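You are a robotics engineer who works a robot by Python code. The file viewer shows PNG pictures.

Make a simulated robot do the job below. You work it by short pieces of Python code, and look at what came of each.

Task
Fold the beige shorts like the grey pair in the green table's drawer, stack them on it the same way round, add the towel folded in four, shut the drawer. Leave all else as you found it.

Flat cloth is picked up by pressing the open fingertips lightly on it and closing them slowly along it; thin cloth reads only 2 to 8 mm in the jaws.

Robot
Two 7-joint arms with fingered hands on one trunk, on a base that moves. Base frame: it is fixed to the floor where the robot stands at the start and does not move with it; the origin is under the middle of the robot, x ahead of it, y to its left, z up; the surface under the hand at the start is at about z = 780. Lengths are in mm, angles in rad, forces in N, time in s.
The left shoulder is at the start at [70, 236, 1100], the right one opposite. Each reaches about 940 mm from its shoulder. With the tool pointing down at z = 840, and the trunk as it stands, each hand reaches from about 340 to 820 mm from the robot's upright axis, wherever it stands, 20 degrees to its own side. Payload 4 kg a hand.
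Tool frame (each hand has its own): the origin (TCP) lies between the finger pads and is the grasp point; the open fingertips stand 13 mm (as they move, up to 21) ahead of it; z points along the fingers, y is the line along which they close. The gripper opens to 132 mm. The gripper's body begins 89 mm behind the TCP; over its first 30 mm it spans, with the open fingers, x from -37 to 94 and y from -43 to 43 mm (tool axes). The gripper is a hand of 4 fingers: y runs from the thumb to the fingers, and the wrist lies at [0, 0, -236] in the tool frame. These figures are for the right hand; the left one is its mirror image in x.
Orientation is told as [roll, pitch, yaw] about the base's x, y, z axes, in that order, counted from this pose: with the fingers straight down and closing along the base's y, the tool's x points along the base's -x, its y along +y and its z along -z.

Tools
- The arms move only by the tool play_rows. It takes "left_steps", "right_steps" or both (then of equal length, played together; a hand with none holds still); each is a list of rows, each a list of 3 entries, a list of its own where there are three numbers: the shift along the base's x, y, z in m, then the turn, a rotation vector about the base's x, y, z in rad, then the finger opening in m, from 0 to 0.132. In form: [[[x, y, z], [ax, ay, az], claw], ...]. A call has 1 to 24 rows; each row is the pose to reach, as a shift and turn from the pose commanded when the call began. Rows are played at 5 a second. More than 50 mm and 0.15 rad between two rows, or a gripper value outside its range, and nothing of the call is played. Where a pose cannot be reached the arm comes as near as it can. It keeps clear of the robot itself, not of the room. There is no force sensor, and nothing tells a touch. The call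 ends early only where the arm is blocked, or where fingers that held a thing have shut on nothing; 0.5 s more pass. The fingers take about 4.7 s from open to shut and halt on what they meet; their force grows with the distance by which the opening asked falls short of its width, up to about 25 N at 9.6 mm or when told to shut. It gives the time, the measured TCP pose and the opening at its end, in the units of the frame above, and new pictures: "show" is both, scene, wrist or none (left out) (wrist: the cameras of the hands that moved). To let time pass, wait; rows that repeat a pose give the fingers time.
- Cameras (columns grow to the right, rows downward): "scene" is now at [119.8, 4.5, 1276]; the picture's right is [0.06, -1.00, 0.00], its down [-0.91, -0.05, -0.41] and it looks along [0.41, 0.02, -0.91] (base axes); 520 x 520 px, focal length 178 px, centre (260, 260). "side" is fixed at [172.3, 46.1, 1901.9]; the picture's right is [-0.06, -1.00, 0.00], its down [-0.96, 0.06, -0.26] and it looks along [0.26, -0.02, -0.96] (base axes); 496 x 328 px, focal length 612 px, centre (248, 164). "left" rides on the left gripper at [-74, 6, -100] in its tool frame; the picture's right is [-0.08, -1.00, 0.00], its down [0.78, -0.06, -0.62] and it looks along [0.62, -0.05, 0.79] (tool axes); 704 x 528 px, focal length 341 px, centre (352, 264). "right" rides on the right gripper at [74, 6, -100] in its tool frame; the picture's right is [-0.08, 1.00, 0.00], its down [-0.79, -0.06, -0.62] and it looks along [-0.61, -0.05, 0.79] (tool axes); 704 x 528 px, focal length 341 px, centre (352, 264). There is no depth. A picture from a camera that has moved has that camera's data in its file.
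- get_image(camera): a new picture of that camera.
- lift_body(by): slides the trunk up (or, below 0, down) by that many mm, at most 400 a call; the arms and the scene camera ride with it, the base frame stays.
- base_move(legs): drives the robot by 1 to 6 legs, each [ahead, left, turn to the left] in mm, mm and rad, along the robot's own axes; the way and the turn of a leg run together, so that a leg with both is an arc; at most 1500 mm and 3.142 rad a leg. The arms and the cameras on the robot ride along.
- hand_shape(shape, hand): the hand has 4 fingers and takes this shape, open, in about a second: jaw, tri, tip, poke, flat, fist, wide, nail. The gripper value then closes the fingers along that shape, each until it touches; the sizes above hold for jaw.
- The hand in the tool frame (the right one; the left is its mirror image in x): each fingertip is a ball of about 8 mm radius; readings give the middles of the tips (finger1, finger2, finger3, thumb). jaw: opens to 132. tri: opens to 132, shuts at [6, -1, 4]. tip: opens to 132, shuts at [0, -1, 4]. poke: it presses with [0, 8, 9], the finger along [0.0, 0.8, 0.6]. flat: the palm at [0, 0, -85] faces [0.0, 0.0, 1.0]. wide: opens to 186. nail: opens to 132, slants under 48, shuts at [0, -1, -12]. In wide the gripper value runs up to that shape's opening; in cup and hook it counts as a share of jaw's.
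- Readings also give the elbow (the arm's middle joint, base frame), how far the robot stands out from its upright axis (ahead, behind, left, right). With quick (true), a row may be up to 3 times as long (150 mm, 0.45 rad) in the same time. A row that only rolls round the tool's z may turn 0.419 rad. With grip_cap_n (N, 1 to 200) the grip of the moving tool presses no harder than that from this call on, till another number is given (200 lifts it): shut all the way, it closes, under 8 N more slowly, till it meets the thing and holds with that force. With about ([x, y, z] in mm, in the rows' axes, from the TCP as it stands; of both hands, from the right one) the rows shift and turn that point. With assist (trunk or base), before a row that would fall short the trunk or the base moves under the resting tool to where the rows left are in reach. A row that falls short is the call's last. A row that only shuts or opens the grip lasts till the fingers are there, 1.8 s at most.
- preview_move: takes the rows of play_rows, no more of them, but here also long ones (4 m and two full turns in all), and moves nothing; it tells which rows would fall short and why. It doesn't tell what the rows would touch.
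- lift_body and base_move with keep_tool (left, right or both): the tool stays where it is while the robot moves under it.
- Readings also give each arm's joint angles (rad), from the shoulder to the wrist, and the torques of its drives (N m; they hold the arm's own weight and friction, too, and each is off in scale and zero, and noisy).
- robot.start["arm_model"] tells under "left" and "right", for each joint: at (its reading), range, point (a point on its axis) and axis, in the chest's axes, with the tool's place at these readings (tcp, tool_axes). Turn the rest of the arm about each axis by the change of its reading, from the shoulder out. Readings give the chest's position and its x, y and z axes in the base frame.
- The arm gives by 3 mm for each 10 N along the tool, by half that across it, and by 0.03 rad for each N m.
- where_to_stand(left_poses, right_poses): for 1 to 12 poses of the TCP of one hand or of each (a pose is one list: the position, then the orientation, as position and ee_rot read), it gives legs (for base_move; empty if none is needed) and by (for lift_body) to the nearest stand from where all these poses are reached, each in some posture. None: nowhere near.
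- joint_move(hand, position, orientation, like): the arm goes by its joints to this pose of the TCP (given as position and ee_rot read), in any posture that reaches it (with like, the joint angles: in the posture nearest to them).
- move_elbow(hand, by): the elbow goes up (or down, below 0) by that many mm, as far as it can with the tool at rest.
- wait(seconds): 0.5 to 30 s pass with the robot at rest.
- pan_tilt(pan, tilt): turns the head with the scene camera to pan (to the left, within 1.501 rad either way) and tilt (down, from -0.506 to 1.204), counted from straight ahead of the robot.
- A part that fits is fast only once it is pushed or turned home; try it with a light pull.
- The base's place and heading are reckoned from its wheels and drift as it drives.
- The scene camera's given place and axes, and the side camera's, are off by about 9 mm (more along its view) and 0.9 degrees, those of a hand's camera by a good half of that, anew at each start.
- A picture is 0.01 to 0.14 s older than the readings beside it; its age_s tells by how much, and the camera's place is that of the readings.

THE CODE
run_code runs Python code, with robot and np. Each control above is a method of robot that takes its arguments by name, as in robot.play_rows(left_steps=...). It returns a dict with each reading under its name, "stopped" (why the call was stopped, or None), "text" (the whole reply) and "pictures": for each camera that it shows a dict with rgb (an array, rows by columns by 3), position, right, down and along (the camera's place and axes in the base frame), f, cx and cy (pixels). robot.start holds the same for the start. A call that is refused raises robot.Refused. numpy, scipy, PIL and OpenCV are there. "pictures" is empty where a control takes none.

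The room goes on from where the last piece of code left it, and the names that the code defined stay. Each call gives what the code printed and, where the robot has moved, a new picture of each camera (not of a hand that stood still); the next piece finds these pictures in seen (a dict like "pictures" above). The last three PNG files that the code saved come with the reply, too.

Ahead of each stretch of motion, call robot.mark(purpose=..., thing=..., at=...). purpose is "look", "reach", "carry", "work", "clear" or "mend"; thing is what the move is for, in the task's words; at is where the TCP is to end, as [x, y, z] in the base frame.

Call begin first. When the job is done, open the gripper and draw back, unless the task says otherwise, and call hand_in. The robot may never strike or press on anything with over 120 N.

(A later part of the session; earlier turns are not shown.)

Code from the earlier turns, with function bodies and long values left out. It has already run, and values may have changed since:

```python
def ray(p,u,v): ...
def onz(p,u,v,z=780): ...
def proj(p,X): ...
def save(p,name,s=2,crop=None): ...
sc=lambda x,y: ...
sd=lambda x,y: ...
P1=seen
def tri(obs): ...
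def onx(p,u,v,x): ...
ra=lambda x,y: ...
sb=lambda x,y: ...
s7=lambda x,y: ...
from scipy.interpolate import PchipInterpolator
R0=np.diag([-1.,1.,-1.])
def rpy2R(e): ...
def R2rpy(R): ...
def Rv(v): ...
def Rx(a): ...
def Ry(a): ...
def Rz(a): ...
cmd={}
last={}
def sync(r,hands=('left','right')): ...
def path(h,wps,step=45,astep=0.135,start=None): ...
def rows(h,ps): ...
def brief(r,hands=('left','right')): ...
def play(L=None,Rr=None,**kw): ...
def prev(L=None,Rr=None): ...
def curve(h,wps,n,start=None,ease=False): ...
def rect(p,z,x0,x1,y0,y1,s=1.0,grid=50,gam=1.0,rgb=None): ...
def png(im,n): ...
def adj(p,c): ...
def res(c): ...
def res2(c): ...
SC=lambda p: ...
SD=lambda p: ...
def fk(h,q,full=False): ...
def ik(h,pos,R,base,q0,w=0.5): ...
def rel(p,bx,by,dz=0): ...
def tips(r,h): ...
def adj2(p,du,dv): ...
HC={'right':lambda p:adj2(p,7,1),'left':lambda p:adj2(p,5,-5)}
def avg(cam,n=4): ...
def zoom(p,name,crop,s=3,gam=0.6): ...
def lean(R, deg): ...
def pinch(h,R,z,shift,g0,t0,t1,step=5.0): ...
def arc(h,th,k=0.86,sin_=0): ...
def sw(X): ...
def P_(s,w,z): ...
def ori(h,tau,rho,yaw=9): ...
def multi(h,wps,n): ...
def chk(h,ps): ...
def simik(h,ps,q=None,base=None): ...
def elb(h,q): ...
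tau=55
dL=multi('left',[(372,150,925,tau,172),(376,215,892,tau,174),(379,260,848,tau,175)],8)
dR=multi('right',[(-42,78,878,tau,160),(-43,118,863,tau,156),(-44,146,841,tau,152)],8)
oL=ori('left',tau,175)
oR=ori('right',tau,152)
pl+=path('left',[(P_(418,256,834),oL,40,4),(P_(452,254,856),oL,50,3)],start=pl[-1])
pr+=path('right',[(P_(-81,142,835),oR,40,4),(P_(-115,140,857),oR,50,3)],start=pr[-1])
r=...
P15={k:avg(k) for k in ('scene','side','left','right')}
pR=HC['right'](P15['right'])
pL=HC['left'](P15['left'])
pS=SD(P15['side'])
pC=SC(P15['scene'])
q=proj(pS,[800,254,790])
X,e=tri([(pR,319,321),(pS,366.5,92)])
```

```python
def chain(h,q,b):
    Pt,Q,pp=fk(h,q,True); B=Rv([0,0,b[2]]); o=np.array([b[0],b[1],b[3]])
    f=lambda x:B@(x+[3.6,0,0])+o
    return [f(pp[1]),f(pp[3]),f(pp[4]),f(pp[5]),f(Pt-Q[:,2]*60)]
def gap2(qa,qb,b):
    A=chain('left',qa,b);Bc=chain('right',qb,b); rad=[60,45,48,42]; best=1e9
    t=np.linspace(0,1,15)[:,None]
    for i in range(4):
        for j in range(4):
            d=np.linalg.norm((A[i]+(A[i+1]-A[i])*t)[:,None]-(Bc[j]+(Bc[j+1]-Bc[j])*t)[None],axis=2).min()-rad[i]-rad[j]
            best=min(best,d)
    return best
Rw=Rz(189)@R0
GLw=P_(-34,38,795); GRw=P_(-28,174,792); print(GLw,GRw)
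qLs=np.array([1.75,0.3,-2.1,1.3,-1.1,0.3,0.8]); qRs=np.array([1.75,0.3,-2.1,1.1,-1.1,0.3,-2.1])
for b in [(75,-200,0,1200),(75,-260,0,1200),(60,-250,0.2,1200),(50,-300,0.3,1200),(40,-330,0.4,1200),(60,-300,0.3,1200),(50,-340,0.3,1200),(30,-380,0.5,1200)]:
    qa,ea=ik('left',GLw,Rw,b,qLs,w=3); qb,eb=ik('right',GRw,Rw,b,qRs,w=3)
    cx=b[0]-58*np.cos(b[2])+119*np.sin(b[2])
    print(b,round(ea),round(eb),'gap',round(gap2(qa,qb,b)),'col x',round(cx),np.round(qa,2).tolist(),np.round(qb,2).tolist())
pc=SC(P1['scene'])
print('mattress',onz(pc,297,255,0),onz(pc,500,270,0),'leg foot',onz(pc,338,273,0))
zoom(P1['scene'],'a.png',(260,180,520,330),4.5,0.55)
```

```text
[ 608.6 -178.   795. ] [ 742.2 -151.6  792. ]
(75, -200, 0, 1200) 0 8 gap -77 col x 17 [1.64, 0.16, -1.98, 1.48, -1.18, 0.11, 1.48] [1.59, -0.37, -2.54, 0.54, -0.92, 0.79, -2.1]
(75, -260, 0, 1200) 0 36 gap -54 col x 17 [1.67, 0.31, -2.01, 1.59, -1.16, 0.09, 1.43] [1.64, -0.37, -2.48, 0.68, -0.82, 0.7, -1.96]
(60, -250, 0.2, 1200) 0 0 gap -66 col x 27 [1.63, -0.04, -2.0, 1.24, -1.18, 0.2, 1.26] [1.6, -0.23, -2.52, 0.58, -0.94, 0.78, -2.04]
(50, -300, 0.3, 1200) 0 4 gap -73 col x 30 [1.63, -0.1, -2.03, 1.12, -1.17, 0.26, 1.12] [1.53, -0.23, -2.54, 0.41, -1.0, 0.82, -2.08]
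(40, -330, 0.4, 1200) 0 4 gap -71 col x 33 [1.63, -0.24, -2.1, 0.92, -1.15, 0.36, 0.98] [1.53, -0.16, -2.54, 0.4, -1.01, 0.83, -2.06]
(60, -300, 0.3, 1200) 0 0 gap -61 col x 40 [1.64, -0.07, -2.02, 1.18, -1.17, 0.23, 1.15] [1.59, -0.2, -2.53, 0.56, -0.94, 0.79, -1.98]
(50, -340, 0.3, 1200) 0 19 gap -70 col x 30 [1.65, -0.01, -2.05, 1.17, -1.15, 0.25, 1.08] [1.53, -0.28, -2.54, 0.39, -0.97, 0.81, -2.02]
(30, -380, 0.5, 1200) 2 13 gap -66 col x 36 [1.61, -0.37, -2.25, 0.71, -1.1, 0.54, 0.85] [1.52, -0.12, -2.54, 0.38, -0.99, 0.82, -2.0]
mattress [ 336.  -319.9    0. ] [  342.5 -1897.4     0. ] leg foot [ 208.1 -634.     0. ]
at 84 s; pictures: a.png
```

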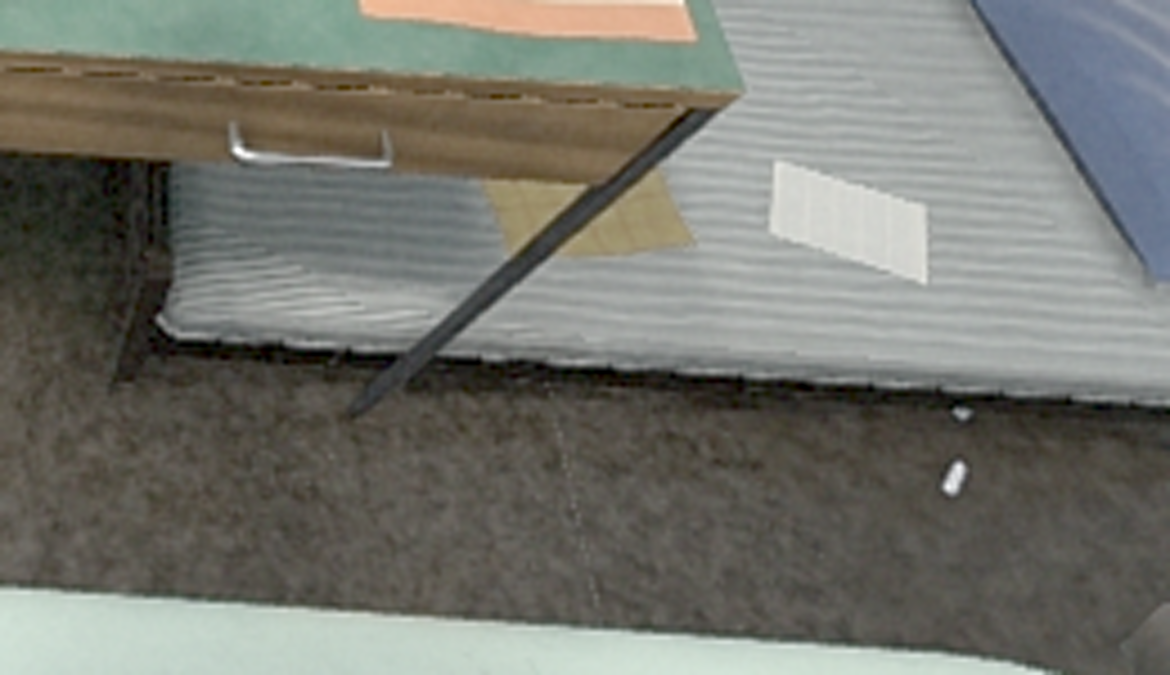

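```python
print('bed corner',onz(pc,260+115/4.5,180+385/4.5,0),onz(pc,260+150/4.5,180+340/4.5,0),onz(pc,260+160/4.5,180+330/4.5,150))
print(onz(P1['right'],345,120,150),onz(P1['right'],360,92,0),onz(P1['right'],340,112,150))
b=(75,20.5,0.005,1200)
qa,ea=ik('left',GLw,Rw,b,qLs,w=3); print('left',round(ea),np.round(qa,2))
qb,eb=ik('right',GRw,Rw,b,qRs,w=3); print('right',round(eb),np.round(qb,2),gap2(qa,qb,b))
np.set_printoptions(precision=2,suppress=True)
for cz in (1200,1130):
  b=(75,20.5,0.005,cz)
  qa,ea=ik('left',GLw,Rw,b,qLs,w=3); qb,eb=ik('right',GRw,Rw,b,qRs,w=3); print(cz,'L',round(ea),qa,'R',round(eb),qb)
  for t in (20,30,40,50):
    R_=Rz(9)@Rx(t)@Rz(180)@R0
    q2,e2=ik('right',GRw+[0,0,15],R_,b,qRs,w=3); print(' right leans out',t,round(e2),round(gap2(qa,q2,b)),q2)
  for t in (20,30,40):
    for az in (0,45,90):
      R_=Rz(9)@Rv(np.radians(t)*np.array([-np.sin(np.radians(az)),-np.cos(np.radians(az)),0]))@Rz(180)@R0
      q2,e2=ik('left',GLw+[0,0,10],R_,b,qLs,w=3); print(' left leans',t,az,round(e2),round(gap2(q2,qb,b)))
```

```text
bed corner [ 235.5 -230.3    0. ] [ 328.4 -290.5    0. ] [ 270.6 -280.5  150. ]
[ 265.2 -258.9  150. ] [ 230.6 -214.7    0. ] [ 244.7 -270.   150. ]
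left 28 [ 1.4 -0.4 -1.6  0.8 -1.4 -0.1  1.3]
right 0 [ 1.7  0.2 -2.2  1.  -1.1  0.4 -2.4] -29.979051167732592
1200 L 28 [ 1.41 -0.37 -1.64  0.78 -1.39 -0.09  1.3 ] R 0 [ 1.67  0.21 -2.25  1.   -1.05  0.43 -2.42]
 right leans out 20 0 32 [ 1.65  0.38 -2.17  0.99 -0.9   0.66 -2.52]
 right leans out 30 0 59 [ 1.6   0.43 -2.16  0.92 -0.81  0.82 -2.55]
 right leans out 40 0 70 [ 1.53  0.45 -2.15  0.83 -0.7   1.   -2.55]
 right leans out 50 0 73 [ 1.44  0.45 -2.14  0.7  -0.56  1.19 -2.52]
 left leans 20 0 14 -4
 left leans 20 45 0 27
 left leans 20 90 0 27
 left leans 30 0 17 24
 left leans 30 45 0 69
 left leans 30 90 0 54
 left leans 40 0 0 80
 left leans 40 45 0 81
 left leans 40 90 0 56
1130 L 24 [ 1.6  -0.37 -1.71  0.86 -1.42  0.11  1.4 ] R 0 [ 1.8   0.24 -2.22  1.07 -1.14  0.47 -2.43]
 right leans out 20 0 28 [ 1.77  0.41 -2.15  1.06 -1.    0.7  -2.52]
 right leans out 30 0 56 [ 1.72  0.47 -2.13  1.01 -0.91  0.83 -2.55]
 right leans out 40 0 68 [ 1.66  0.51 -2.12  0.95 -0.81  0.99 -2.55]
 right leans out 50 0 71 [ 1.58  0.52 -2.1   0.86 -0.69  1.16 -2.54]
 left leans 20 0 15 -7
 left leans 20 45 0 25
 left leans 20 90 0 25
 left leans 30 0 21 21
 left leans 30 45 0 65
 left leans 30 90 0 54
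 left leans 40 0 34 38
 left leans 40 45 0 81
 left leans 40 90 0 56
at 84 s; pictures: none, as the robot has not moved
```

```python
for b in [(70,22,-0.10,1200),(70,22,-0.15,1200),(70,22,-0.2,1200),(70,22,-0.25,1200),(70,22,-0.15,1130),(70,22,-0.2,1130)]:
    qa,ea=ik('left',GLw,Rw,b,qLs,w=3); qb,eb=ik('right',GRw,Rw,b,qRs,w=3)
    s=f'{b} L {round(ea)} {qa} R {round(eb)} {qb} gap {round(gap2(qa,qb,b))}'
    for t in (15,25,35):
        R_=Rz(9)@Rx(t)@Rz(180)@R0
        q2,e2=ik('right',GRw+[0,0,10],R_,b,qRs,w=3); s+=f' | {t}: {round(e2)} {round(gap2(qa,q2,b))}'
    print(s)
zoom(P1['right'],'a.png',(280,60,420,170),7,0.45)
```

```text
(70, 22, -0.1, 1200) L 4 [ 1.49 -0.37 -1.84  0.7  -1.35  0.14  1.36] R 0 [ 1.64 -0.03 -2.39  0.77 -0.99  0.61 -2.45] gap -60 | 15: 0 -37 | 25: 0 -12 | 35: 0 14
(70, 22, -0.15, 1200) L 0 [ 1.57 -0.31 -1.99  0.84 -1.25  0.27  1.5 ] R 0 [ 1.63 -0.14 -2.5   0.68 -0.92  0.73 -2.4 ] gap -63 | 15: 0 -48 | 25: 0 -24 | 35: 0 2
(70, 22, -0.2, 1200) L 0 [ 1.57 -0.21 -1.96  0.95 -1.25  0.23  1.55] R 2 [ 1.55 -0.27 -2.54  0.45 -0.99  0.81 -2.51] gap -81 | 15: 0 -60 | 25: 0 -31 | 35: 0 -2
(70, 22, -0.25, 1200) L 0 [ 1.58 -0.12 -1.95  1.04 -1.25  0.2   1.6 ] R 10 [ 1.53 -0.32 -2.54  0.41 -0.99  0.81 -2.53] gap -83 | 15: 4 -77 | 25: 3 -42 | 35: 4 -4
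(70, 22, -0.15, 1130) L 0 [ 1.7  -0.27 -1.93  0.94 -1.32  0.34  1.54] R 0 [ 1.77 -0.11 -2.42  0.77 -1.03  0.74 -2.45] gap -70 | 15: 0 -49 | 25: 0 -20 | 35: 0 9
(70, 22, -0.2, 1130) L 0 [ 1.71 -0.18 -1.91  1.03 -1.32  0.3   1.59] R 0 [ 1.76 -0.21 -2.54  0.69 -0.94  0.86 -2.4 ] gap -76 | 15: 0 -59 | 25: 0 -27 | 35: 0 4
at 84 s; pictures: a.png
```

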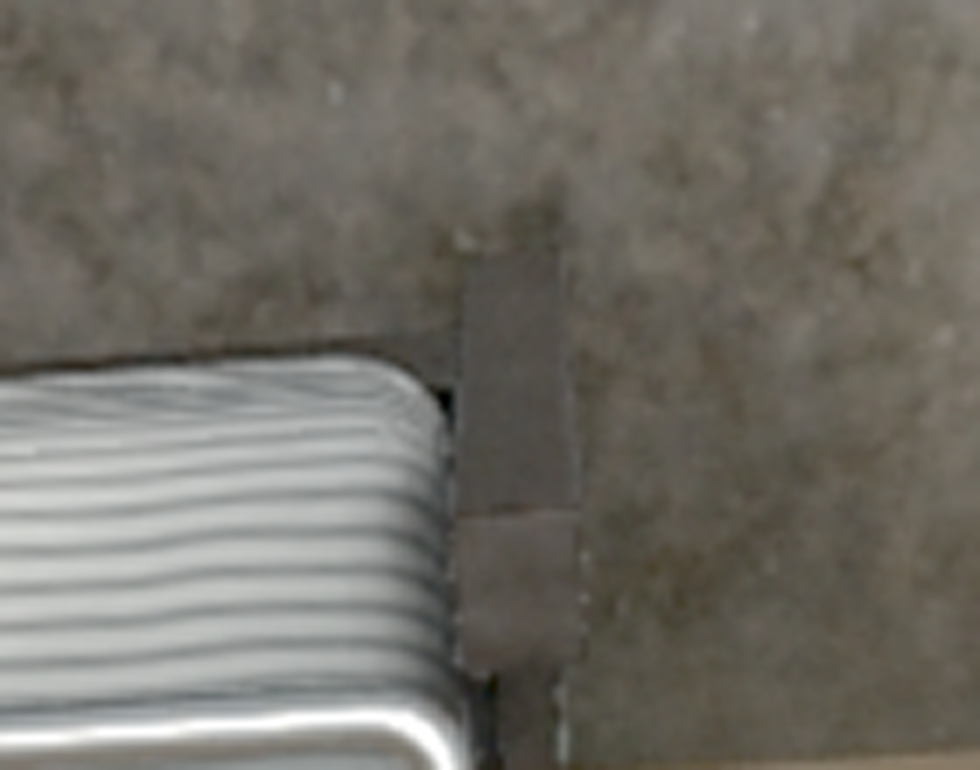

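```python
def multiP(h,wps,n,yaw=9):
    """rows: (x,y,z,tau,rho,gap)"""
    A=np.array(wps,float); f=PchipInterpolator(np.linspace(0,1,len(A)),A)
    return [(f(t)[:3],ori(h,*f(t)[3:5],yaw=yaw),f(t)[5]) for t in np.linspace(0,1,n+1)[1:]]
pL0=cmd['left'][0]; pR0=cmd['right'][0]
n=18
pl=multiP('left',[(*pL0,55,175,50),(700,290,905,35,180,52),(650,130,920,12,184,52),(622,-85,880,0,187.5,52)],n)
pr=multiP('right',[(*pR0,55,152,50),(715,-245,910,35,50,60),(735,-225,925,18,-65,68),(750,-200,925,12,-187.5,68)],n)
chk('left',pl);chk('right',pr)
r=prev(L=pl,Rr=pr)
b=(*last['robot x, y, heading'],1200)
oa=simik('left',pl);ob=simik('right',pr)
print([round(gap2(a[0],c[0],b)) for a,c in zip(oa,ob)],[round(a[1]) for a in oa],[round(a[1]) for a in ob],oa[-1][0],ob[-1][0])
```

```text
left 18 max step 41.3 0.075
right 18 max step 12.1 0.366
right hand would fall short: row 11, 12, 13, 14, 15, 16, 17, 18 (row 11: joint 3 at its end (1 is at the shoulder); short by 5.0 mm and 5.184 rad; another posture of the arm reaches the last pose; with assist the robot looks for a place from which the rows are in reach)
left fingertips at the last pose, as now bent (base frame): [[609.0, -123.0, 875.0], [631.0, -117.0, 875.0], [653.0, -110.0, 875.0], [612.0, -52.0, 876.0]]
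right fingertips at the last pose, as now bent (base frame): [[781.0, -224.0, 914.0], [759.0, -230.0, 913.0], [737.0, -237.0, 913.0], [740.0, -167.0, 928.0]]
[351, 351, 351, 351, 351, 351, 351, 351, 351, 351, 350, 312, 276, 239, 202, 165, 119, 76] [0, 0, 0, 0, 0, 0, 0, 0, 0, 0, 0, 0, 0, 0, 0, 0, 0, 0] [0, 0, 0, 0, 0, 0, 0, 0, 0, 0, 0, 0, 0, 0, 0, 0, 0, 0] [ 1.72 -0.2  -1.85  1.08 -1.36  0.28  1.57] [ 2.02  0.34 -2.54  1.15 -0.77  0.85 -2.46]
at 84 s; pictures: scene, side
```

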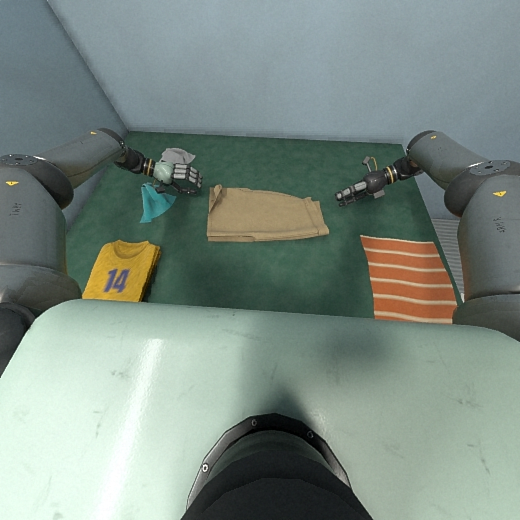

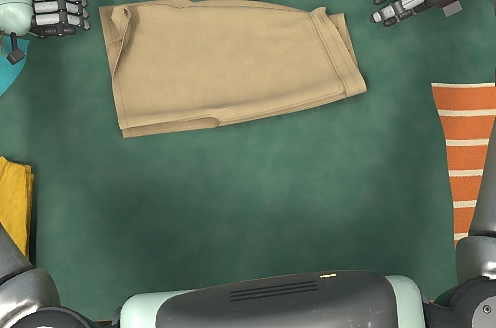

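```python
n=22
pl=multiP('left',[(*pL0,55,175,50),(700,290,905,35,180,52),(650,130,915,12,184,52),(622,-90,872,0,187.5,52)],n)
pr=multiP('right',[(*pR0,55,152,50),(712,-240,900,44,98,56),(708,-235,915,33,44,62),(705,-230,920,22,-10,68)],n)
chk('left',pl);chk('right',pr)
r=prev(L=pl,Rr=pr)
if 'every row' in r['text']:
    robot.mark(purpose="reach",thing="beige shorts (waistband)",at=GLw.tolist())
    r=play(L=pl,Rr=pr)
    r=robot.base_move(legs=[[-6,3,-0.13]]); sync(r); brief(r)
```

```text
left 22 max step 35.0 0.061
right 22 max step 7.8 0.131
every row is in reach
left fingertips at the last pose, as now bent (base frame): [[609.0, -128.0, 867.0], [631.0, -122.0, 867.0], [653.0, -115.0, 867.0], [612.0, -57.0, 868.0]]
right fingertips at the last pose, as now bent (base frame): [[672.0, -207.0, 926.0], [694.0, -200.0, 928.0], [716.0, -192.0, 929.0], [716.0, -259.0, 903.0]]
t 89.2 stopped None base [75.0, 20.5, 0.005] chest z 1199.8
  left [620.6, -92.3, 872.5] [0.0, 0.0, -2.856] gap 50.7 q [1.775, -0.227, -1.972, 1.112, -1.248, 0.37, 1.639] elbow [470.1, 149.9, 1256.0] tq [21.75, 1.38, 6.14, -2.38, 0.13, -0.11, -0.16]
  right [704.7, -231.1, 920.1] [0.383, -0.065, 0.316] gap 66.6 q [1.913, 0.648, -2.189, 1.264, -1.042, 0.716, 0.387] elbow [429.0, -403.9, 1281.1] tq [23.55, -2.8, 6.64, -1.83, 0.32, 0.26, -0.06]
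t 90.7 stopped None base [65.6, 20.7, -0.118] chest z 1199.9
  left [595.2, -159.1, 872.6] [-0.002, 0.0, -2.984] gap 50.7 q [1.775, -0.229, -1.972, 1.112, -1.248, 0.37, 1.639] elbow [477.9, 101.1, 1255.9] tq [22.07, 2.02, 5.9, -2.28, 0.14, -0.14, -0.21]
  right [660.9, -307.7, 920.3] [0.382, -0.067, 0.187] gap 66.6 q [1.913, 0.648, -2.189, 1.265, -1.042, 0.716, 0.387] elbow [365.1, -443.0, 1281.2] tq [23.26, -3.44, 6.86, -2.04, 0.36, 0.27, 0.02]
at 91 s; pictures: scene, right, left, side
```

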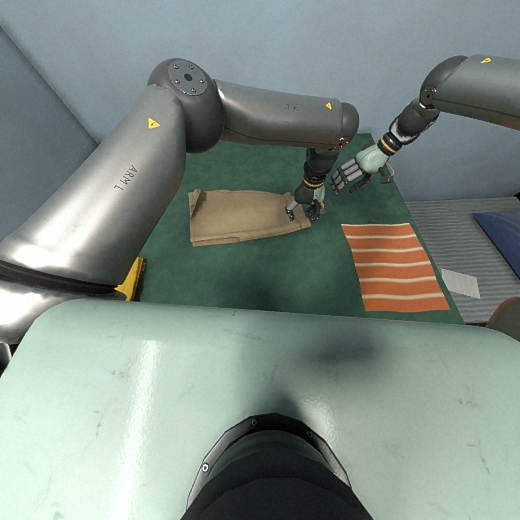

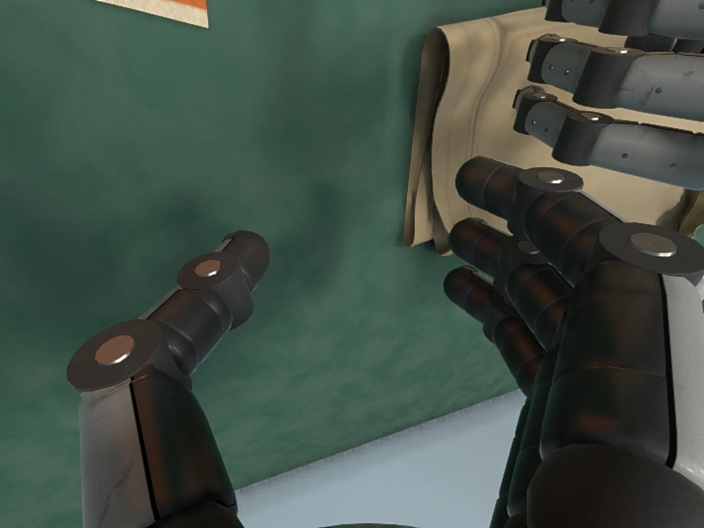

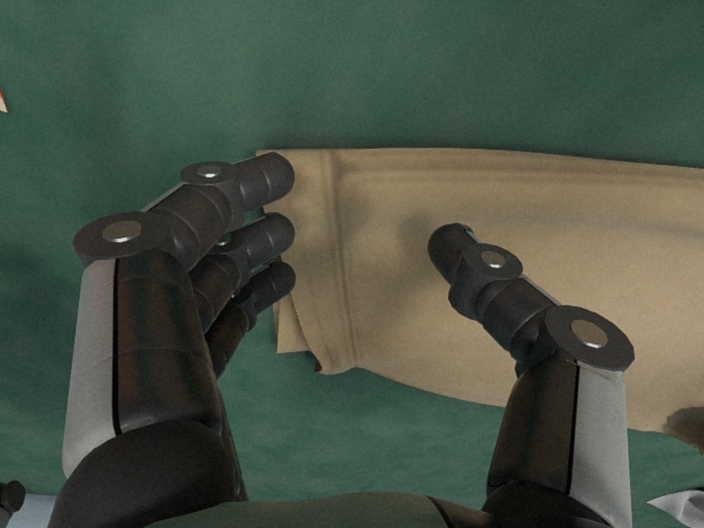

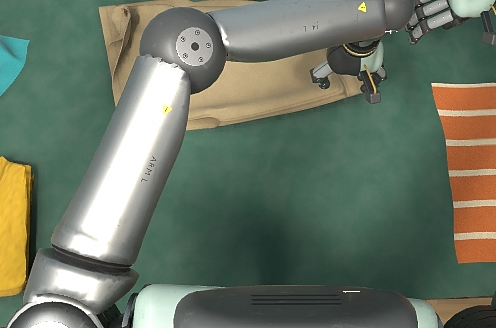

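```python
np.set_printoptions(precision=1,suppress=True)
P16=seen; pL=HC['left'](P16['left']); pR=HC['right'](P16['right'])
for nme,q,z in [('fold corner',(256,150),797),('fold edge',(450,150),797),('bottom corner',(276,352),786),('top corner',(317,372),791)]:
    X=onz(pL,*q,z); print('L',nme,X,sw(X))
for nme,q,z in [('fold corner',(432,28),797),('bottom corner',(405,245),786),('top corner',(443,255),791),('bottom edge',(414,110),782)]:
    X=onz(pR,*q,z); print('R',nme,X,sw(X))
X,e=tri([(pL,256,150),(pR,432,28)]); print(X,e)
X,e=tri([(pL,276,352),(pR,405,245)]); print(X,e)
```

```text
L fold corner [ 597.7 -212.2  797. ] [-66.2  22.1 797. ]
L fold edge [ 574.3 -113.9  797. ] [ 34.5  13.7 797. ]
L bottom corner [ 781.6 -187.5  786. ] [-69.5 207.6 786. ]
L top corner [ 795.6 -148.4  791. ] [-32.9 227.3 791. ]
R fold corner [ 595.9 -217.1  797. ] [-70.8  19.5 797. ]
R bottom corner [ 766.1 -190.5  786. ] [-70.1 191.8 786. ]
R top corner [ 781.9 -144.9  791. ] [-27.4 214.3 791. ]
R bottom edge [ 646.1 -208.5  782. ] [-69.8  70.5 782. ]
[ 597.6 -213.6  793.2] [array([-1. , -3.5]), array([0.8, 3.3])]
[ 768.1 -189.1  790.3] [array([-1.3, -5.6]), array([3.1, 4.1])]
at 91 s; pictures: none, as the robot has not moved
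```

```python
pR0=cmd['right'][0]
n=22
gl=P_(-47,44,793)
pl=path('left',[(P_(-44,42,825),Rw,52,4),(P_(-47,44,803),Rw,52,3),(gl,Rw,52,3)])
pl=[tuple(cmd['left'])]*0+pl
# right: keep leaning out, finish the roll
Rs=cmd['right'][1]; pr=[]
for i in range(1,n+1):
    s=i/n; yaw=1.9+(9-1.9)*s
    pr.append((pR0+(np.array([690,-315,915])-pR0)*s,ori('right',22,-10-170*s,yaw=yaw),68))
chk('right',pr)
r=prev(L=pl,Rr=pr)
if 'every row' in r['text']:
    r=play(L=pl,Rr=pr); print(r['left_fingertips'])
```

```text
right 22 max step 1.4 0.147
left hand would fall short: row 7, 8, 9, 10, 11, 12, 13, 14, 15, 16, 17, 18, 19, 20, 21, 22 (row 7: joint 2 at its end (1 is at the shoulder); short by 7.0 mm and 0.0 rad; the last pose is in reach with the trunk moved by -50.0 mm; with assist the robot looks for a place from which the rows are in reach)
left fingertips at the last pose, as now bent (base frame): [[600.0, -224.0, 788.0], [623.0, -220.0, 788.0], [646.0, -217.0, 788.0], [612.0, -153.0, 789.0]]
right fingertips at the last pose, as now bent (base frame): [[719.0, -346.0, 895.0], [696.0, -349.0, 895.0], [673.0, -353.0, 895.0], [684.0, -273.0, 929.0]]
at 91 s; pictures: scene, side
```

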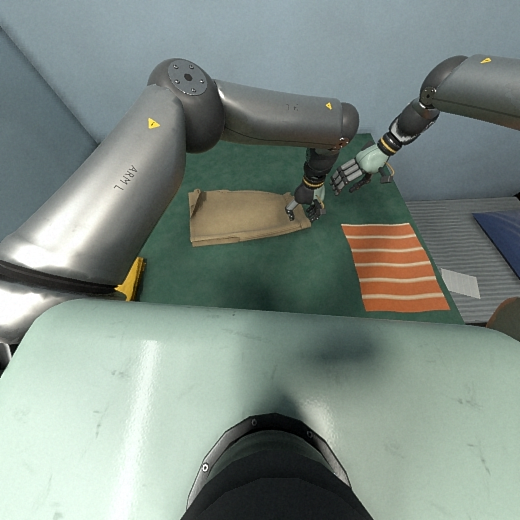

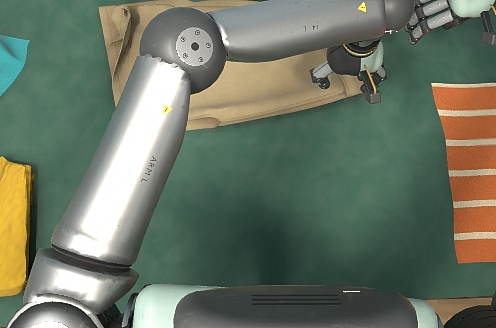

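```python
r=robot.lift_body(by=-50); sync(r); brief(r)
pR0=cmd['right'][0]
pl=path('left',[(P_(-45,43,824),Rw,52,3),(P_(-47,44,803),Rw,52,3),(gl,Rw,52,3)])
pr=[]
for i in range(1,n+1):
    s=i/n; yaw=1.9+(9-1.9)*s
    pr.append((pR0+(np.array([690,-315,880])-pR0)*s,ori('right',22,-10-170*s,yaw=yaw),68))
r=prev(L=pl,Rr=pr)
if 'every row' in r['text']:
    r=play(L=pl,Rr=pr); print(r['left_fingertips'])
```

```text
t 91.9 stopped None base [65.6, 20.7, -0.118] chest z 1150.9
  left [595.7, -158.3, 823.2] [0.0, 0.0, -2.984] gap 50.7 q [1.773, -0.229, -1.974, 1.108, -1.246, 0.372, 1.637] elbow [477.2, 101.0, 1205.9] tq [21.21, 0.82, 5.77, -2.81, 0.21, -0.08, -0.2]
  right [660.5, -306.8, 870.8] [0.382, -0.067, 0.187] gap 66.6 q [1.911, 0.649, -2.187, 1.265, -1.042, 0.714, 0.386] elbow [364.9, -443.1, 1232.0] tq [22.93, -2.89, 6.41, -2.07, 0.42, 0.27, -0.1]
every row is in reach
left fingertips at the last pose, as now bent (base frame): [[599.0, -224.0, 787.0], [622.0, -221.0, 787.0], [645.0, -218.0, 787.0], [612.0, -154.0, 789.0]]
right fingertips at the last pose, as now bent (base frame): [[719.0, -347.0, 859.0], [696.0, -350.0, 860.0], [674.0, -354.0, 860.0], [684.0, -274.0, 893.0]]
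t 96.7 stopped None base [65.6, 20.7, -0.118] chest z 1150.3
  left [616.0, -189.8, 799.7] [-0.014, 0.002, -2.983] gap 51.3 q [1.682, -0.429, -2.082, 0.721, -1.271, 0.476, 1.475] elbow [447.0, 41.2, 1169.1] tq [14.22, 1.41, 1.64, -0.95, 0.03, -0.29, -0.21]
  right [689.8, -315.2, 880.0] [-0.386, 0.003, -2.987] gap 66.6 q [1.936, 0.466, -2.407, 1.037, -0.941, 0.967, -2.705] elbow [397.0, -394.0, 1243.0] tq [25.56, -2.98, 4.7, -3.48, 0.17, 0.25, -0.07]
[[-23.5, 33.2, 5.1], [-0.5, 32.8, 4.4], [23.3, 33.3, 5.2], [-0.1, -35.4, 3.6]]
at 97 s; pictures: scene, right, left, side
```

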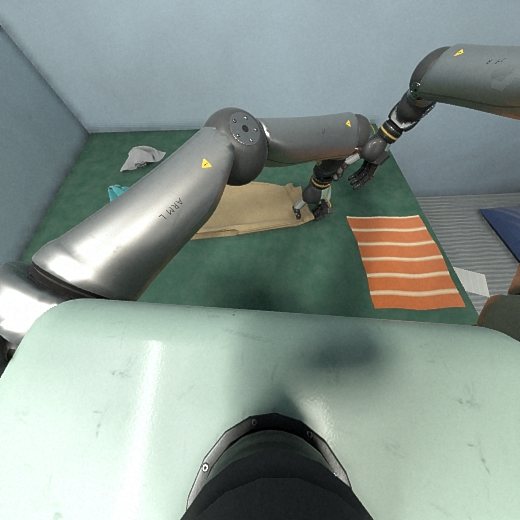

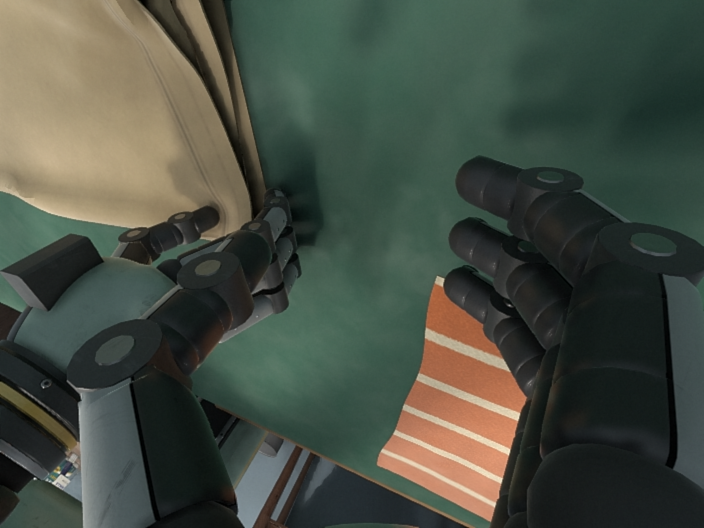

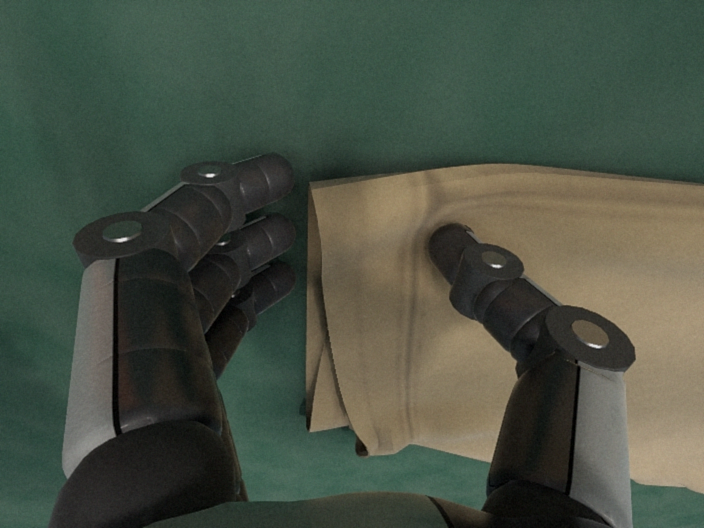

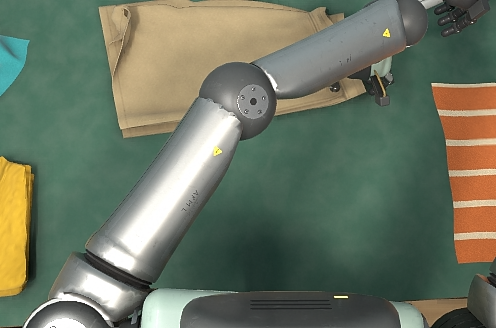

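```python
robot.mark(purpose="work",thing="beige shorts (waistband)",at=P_(-27,44,796).tolist())
pl=pinch('left',Rw,794.5,-20,52,-2.0,-4,step=5.0)
r=prev(L=pl)
if 'every row' in r['text']:
    r=play(L=pl); print(r['left_fingertips'])
    zoom(avg('left'),'a.png',(170,100,520,420),3,0.6)
    zoom(avg('right'),'b.png',(100,60,380,320),3.6,0.6)
```

```text
every row is in reach
left fingertips at the last pose, as now bent (base frame): [[596.0, -204.0, 786.0], [619.0, -201.0, 786.0], [642.0, -198.0, 786.0], [609.0, -134.0, 793.0]]
t 99.6 stopped None base [65.6, 20.6, -0.118] chest z 1150.0
  left [613.3, -171.2, 797.7] [-0.053, 0.002, -2.99] gap 10.8 q [1.672, -0.389, -2.025, 0.764, -1.335, 0.405, 1.447] elbow [454.1, 52.0, 1168.0] tq [17.65, 0.76, 2.47, -1.26, -1.06, 0.09, -0.14]
[[-22.9, 2.4, 1.5], [0.3, 14.2, 4.9], [23.3, 5.9, 3.6], [0.1, -6.5, -1.2]]
at 100 s; pictures: scene, left, side, a.png, b.png
```

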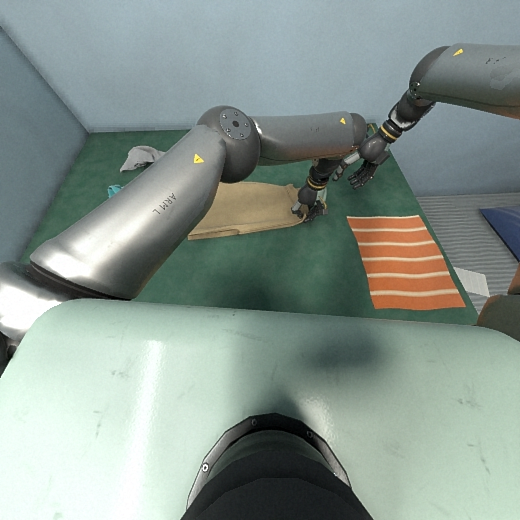

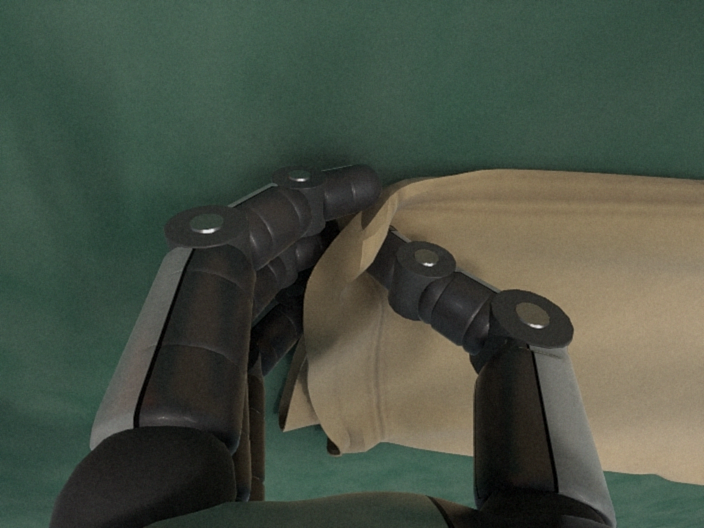

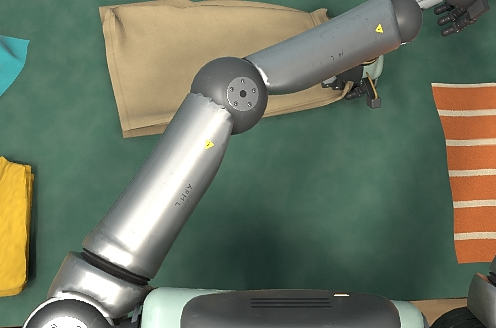

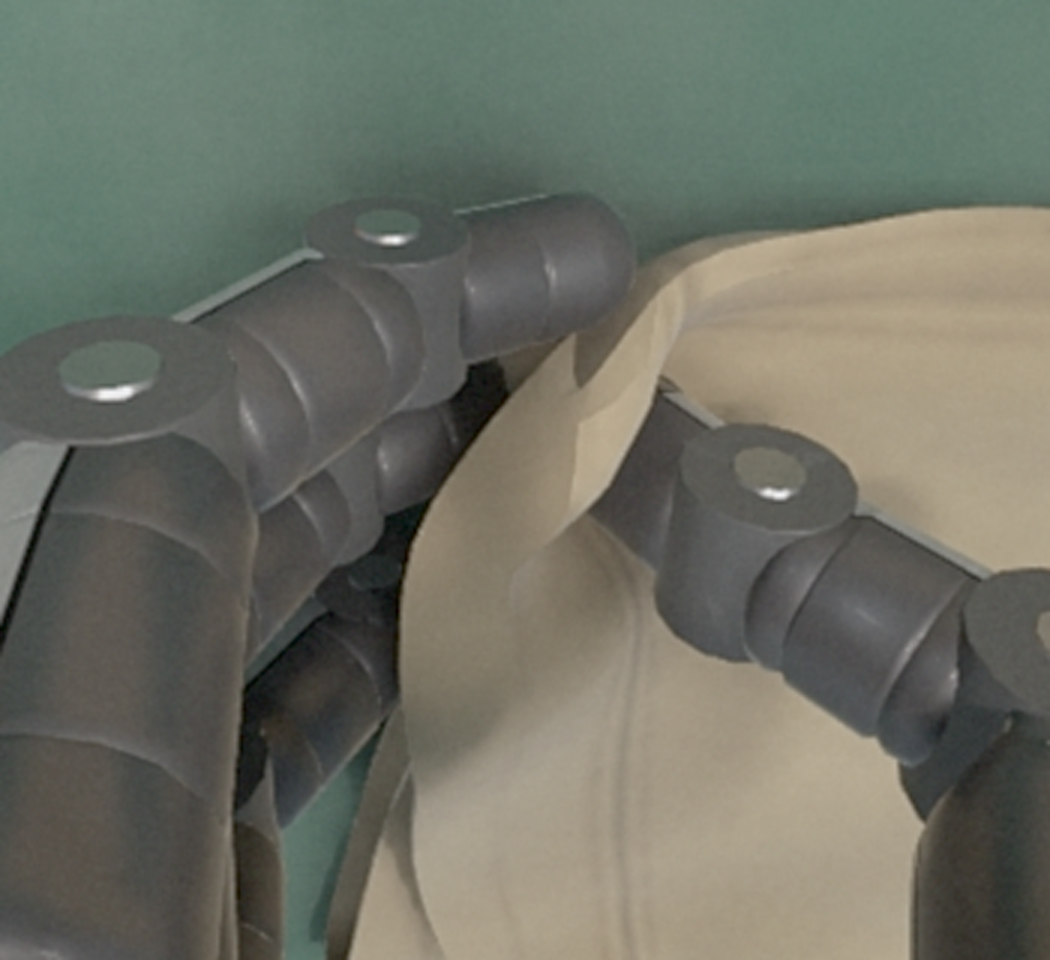

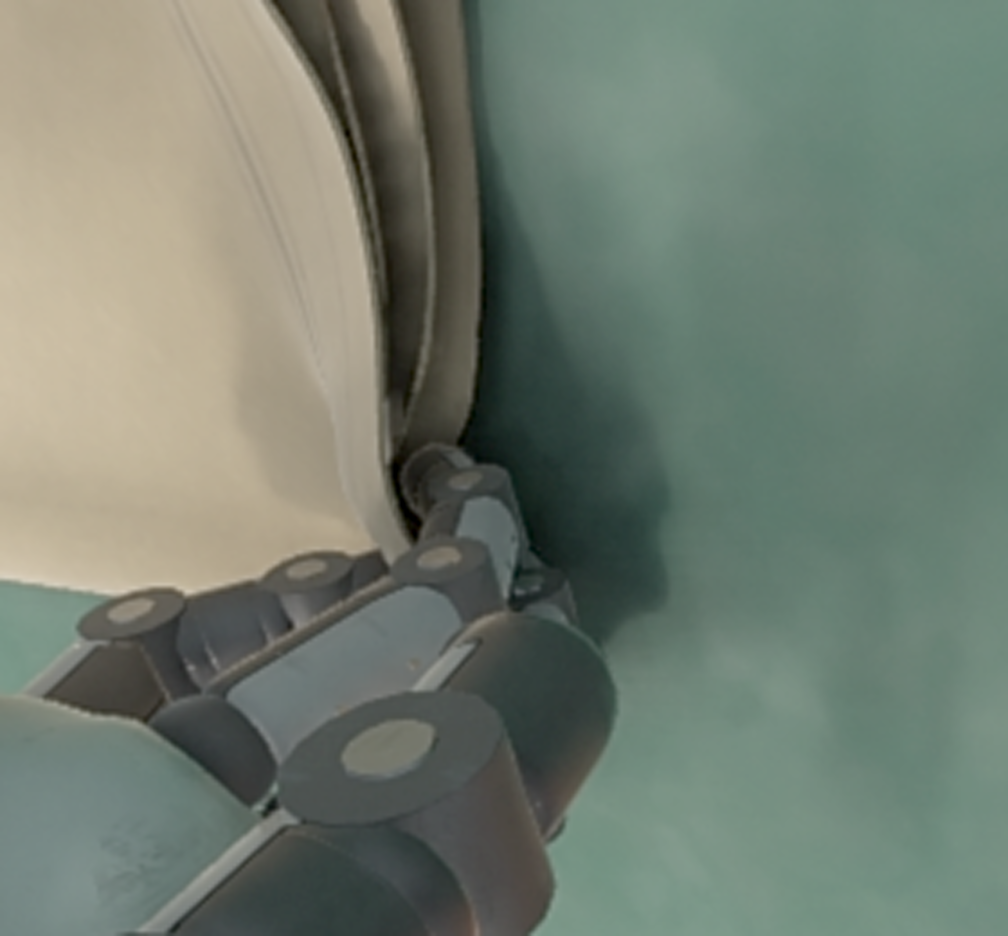

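```python
def leanL(t,az,yaw=9): return Rz(yaw)@Rv(np.radians(t)*np.array([-np.sin(np.radians(az)),-np.cos(np.radians(az)),0]))@Rz(180)@R0
b=(*last['robot x, y, heading'],last['chest position'][2])
gr=P_(-39,172,793)
for t,az in ((30,45),(35,35),(35,50),(40,40)):
    pl=path('left',[(P_(-26,44,808),leanL(t,az),0,8)])
    pr=[tuple(cmd['right'])]*3+curve('right',[((722,-230,865),ori('right',12,-180),68),(P_(-39,172,832),Rw,68)],9)
    pl+= [pl[-1]]*(len(pr)-len(pl))
    oa=simik('left',pl);ob=simik('right',pr+[(gr,Rw,68)])
    print(t,az,[round(gap2(a[0],c[0],b)) for a,c in zip(oa+[oa[-1]],ob)],max(a[1] for a in oa),max(a[1] for a in ob))
    r=prev(L=pl,Rr=pr+[(gr,Rw,68)])
```

```text
30 45 [101, 110, 118, 112, 106, 100, 94, 90, 83, 77, 74, 51, 37] 0.02956960572516219 0.011688941891442178
every row is in reach
left fingertips at the last pose, as now bent (base frame): [[593.0, -174.0, 798.0], [616.0, -180.0, 808.0], [636.0, -168.0, 815.0], [612.0, -159.0, 805.0]]
right fingertips at the last pose, as now bent (base frame): [[772.0, -200.0, 788.0], [749.0, -203.0, 788.0], [726.0, -206.0, 788.0], [736.0, -120.0, 790.0]]
35 35 [102, 111, 119, 114, 108, 103, 98, 95, 88, 83, 80, 58, 41] 0.03242811602019198 0.011688941891442178
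every row is in reach
left fingertips at the last pose, as now bent (base frame): [[595.0, -174.0, 796.0], [616.0, -180.0, 808.0], [634.0, -167.0, 818.0], [612.0, -159.0, 806.0]]
right fingertips at the last pose, as now bent (base frame): [[772.0, -200.0, 788.0], [749.0, -203.0, 788.0], [726.0, -206.0, 788.0], [736.0, -120.0, 790.0]]
35 50 [103, 113, 122, 116, 110, 104, 99, 95, 87, 81, 77, 75, 63] 0.034503178796316154 0.011688941891442178
every row is in reach
left fingertips at the last pose, as now bent (base frame): [[593.0, -175.0, 798.0], [616.0, -180.0, 809.0], [635.0, -167.0, 816.0], [612.0, -159.0, 805.0]]
right fingertips at the last pose, as now bent (base frame): [[772.0, -200.0, 788.0], [749.0, -203.0, 788.0], [726.0, -206.0, 788.0], [736.0, -120.0, 790.0]]
40 40 [104, 114, 123, 118, 112, 107, 103, 100, 93, 88, 84, 83, 66] 0.03726832163815876 0.011688941891442178
every row is in reach
left fingertips at the last pose, as now bent (base frame): [[595.0, -175.0, 795.0], [616.0, -180.0, 809.0], [634.0, -167.0, 819.0], [612.0, -159.0, 805.0]]
right fingertips at the last pose, as now bent (base frame): [[772.0, -200.0, 788.0], [749.0, -203.0, 788.0], [726.0, -206.0, 788.0], [736.0, -120.0, 790.0]]
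at 100 s; pictures: scene, side
```

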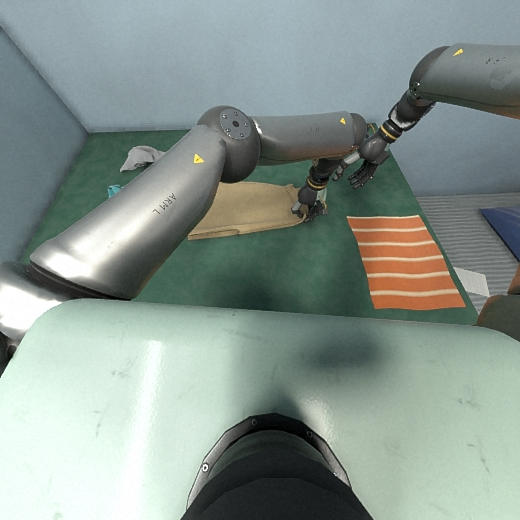

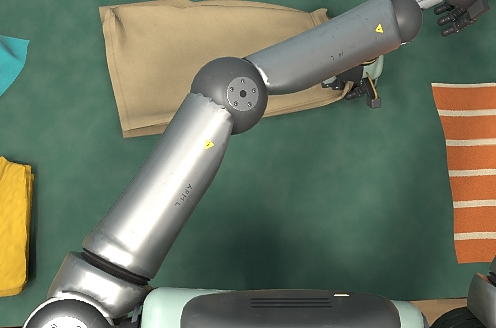

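```python
pl=path('left',[(P_(-26,44,808),leanL(33,50),0,8)])
pr=[tuple(cmd['right'])]*2+curve('right',[((722,-230,865),ori('right',12,-180),68),(P_(-39,172,835),Rw,68)],9)
robot.mark(purpose="reach",thing="beige shorts (waistband)",at=gr.tolist())
r=play(L=pl,Rr=pr); print(r['left_fingertips'])
```

```text
t 102.8 stopped None base [65.6, 20.7, -0.118] chest z 1149.6
  left [613.0, -166.4, 807.0] [0.468, 0.363, -2.896] gap 6.3 q [1.642, 0.115, -1.883, 1.703, -0.918, -0.454, 1.785] elbow [511.9, 215.0, 1165.0] tq [20.54, -0.32, 8.56, 0.09, 0.99, -0.51, -0.21]
  right [743.1, -160.8, 835.0] [-0.003, 0.002, -2.983] gap 66.6 q [1.827, -0.024, -2.388, 0.85, -1.054, 0.717, -2.459] elbow [451.1, -232.8, 1216.1] tq [26.64, 1.62, 3.05, -3.77, 0.01, -0.14, -0.06]
[[-23.0, 1.0, 1.8], [-0.4, 14.3, 5.6], [22.9, 1.0, 2.0], [0.2, -5.8, -0.3]]
at 103 s; pictures: scene, right, left, side
```

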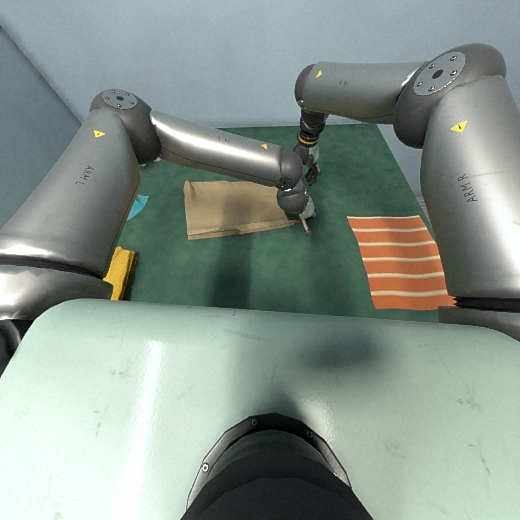

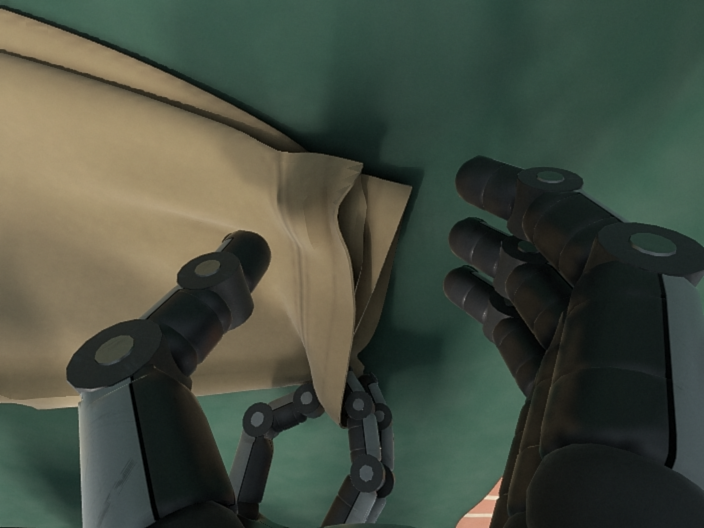

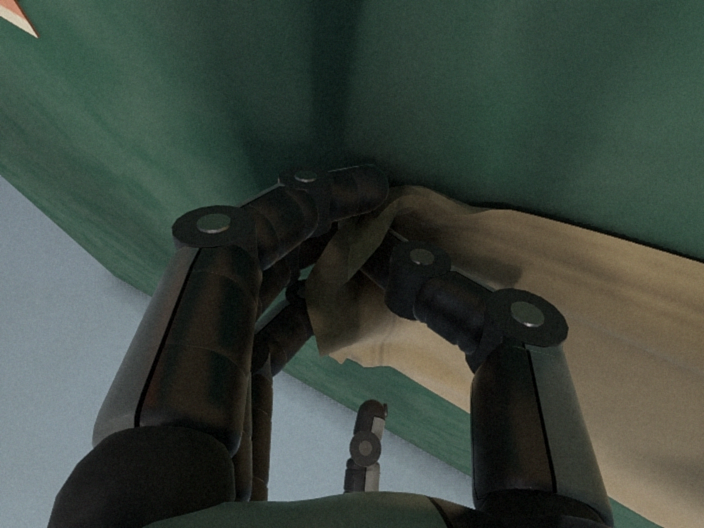

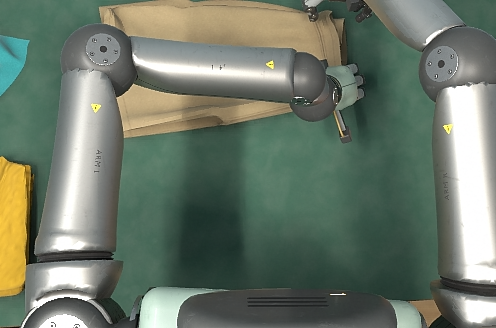

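```python
P17=seen; pR=HC['right'](P17['right'])
for nme,q,z in [('bottom corner',(412,186),785),('bottom edge',(398,245),782),('bottom edge',(385,310),782),('top corner',(363,163),795),('top notch',(300,152),792),('top edge',(340,220),808),('top edge',(354,300),815)]:
    X=onz(pR,*q,z); print('R',nme,X,sw(X))
zoom(avg('right'),'a.png',(230,120,450,440),3.6,0.7)
```

```text
R bottom corner [ 749.1 -185.7  785. ] [-62.8 175.7 785. ]
R bottom edge [ 712.8 -184.7  782. ] [-56.4 140.  782. ]
R bottom edge [ 662.2 -184.1  782. ] [-48.1  90.  782. ]
R top corner [ 762.3 -161.   795. ] [-40.4 192.5 795. ]
R top notch [ 763.7 -134.   792. ] [-13.8 198.  792. ]
R top edge [ 741.3 -152.8  808. ] [-29.1 172.9 808. ]
R top edge [ 701.  -161.9  815. ] [-32.  131.7 815. ]
at 103 s; pictures: a.png
```

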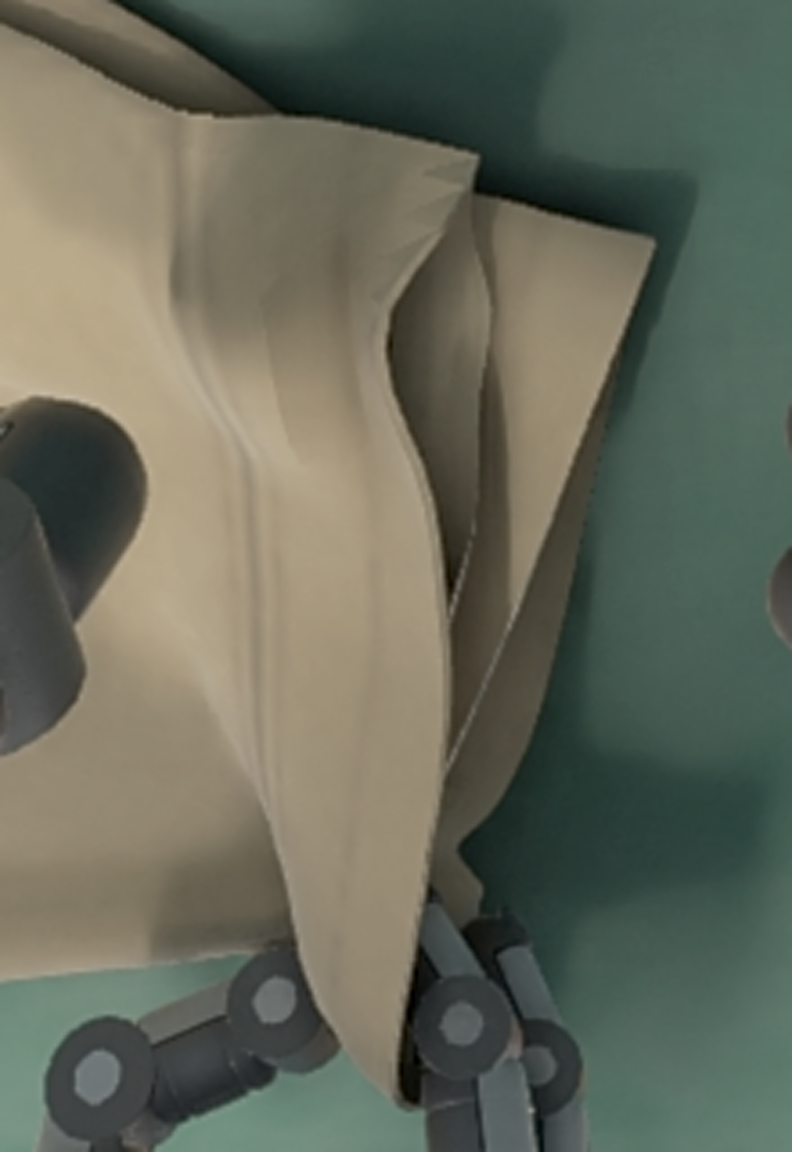

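```python
pr=path('right',[(P_(-35,156,806),lean(Rw,-2),68,3),(P_(-35,156,793),None,68,4)])
r=prev(Rr=pr)
if 'every row' in r['text']:
    r=play(Rr=pr); print(r['right_fingertips'])
```

```text
every row is in reach
right fingertips at the last pose, as now bent (base frame): [[755.0, -198.0, 786.0], [733.0, -201.0, 786.0], [710.0, -204.0, 786.0], [719.0, -118.0, 791.0]]
t 104.6 stopped None base [65.6, 20.7, -0.118] chest z 1149.6
  right [726.4, -160.2, 792.7] [-0.04, 0.002, -2.983] gap 66.6 q [1.775, 0.051, -2.33, 0.953, -1.0, 0.611, -2.416] elbow [451.9, -258.1, 1199.9] tq [26.31, 0.33, 3.88, -3.38, 0.07, -0.12, -0.12]
[[23.3, 41.8, 5.0], [0.4, 41.1, 4.8], [-23.5, 40.9, 5.1], [0.3, -43.0, 2.7]]
at 105 s; pictures: scene, right, side
```

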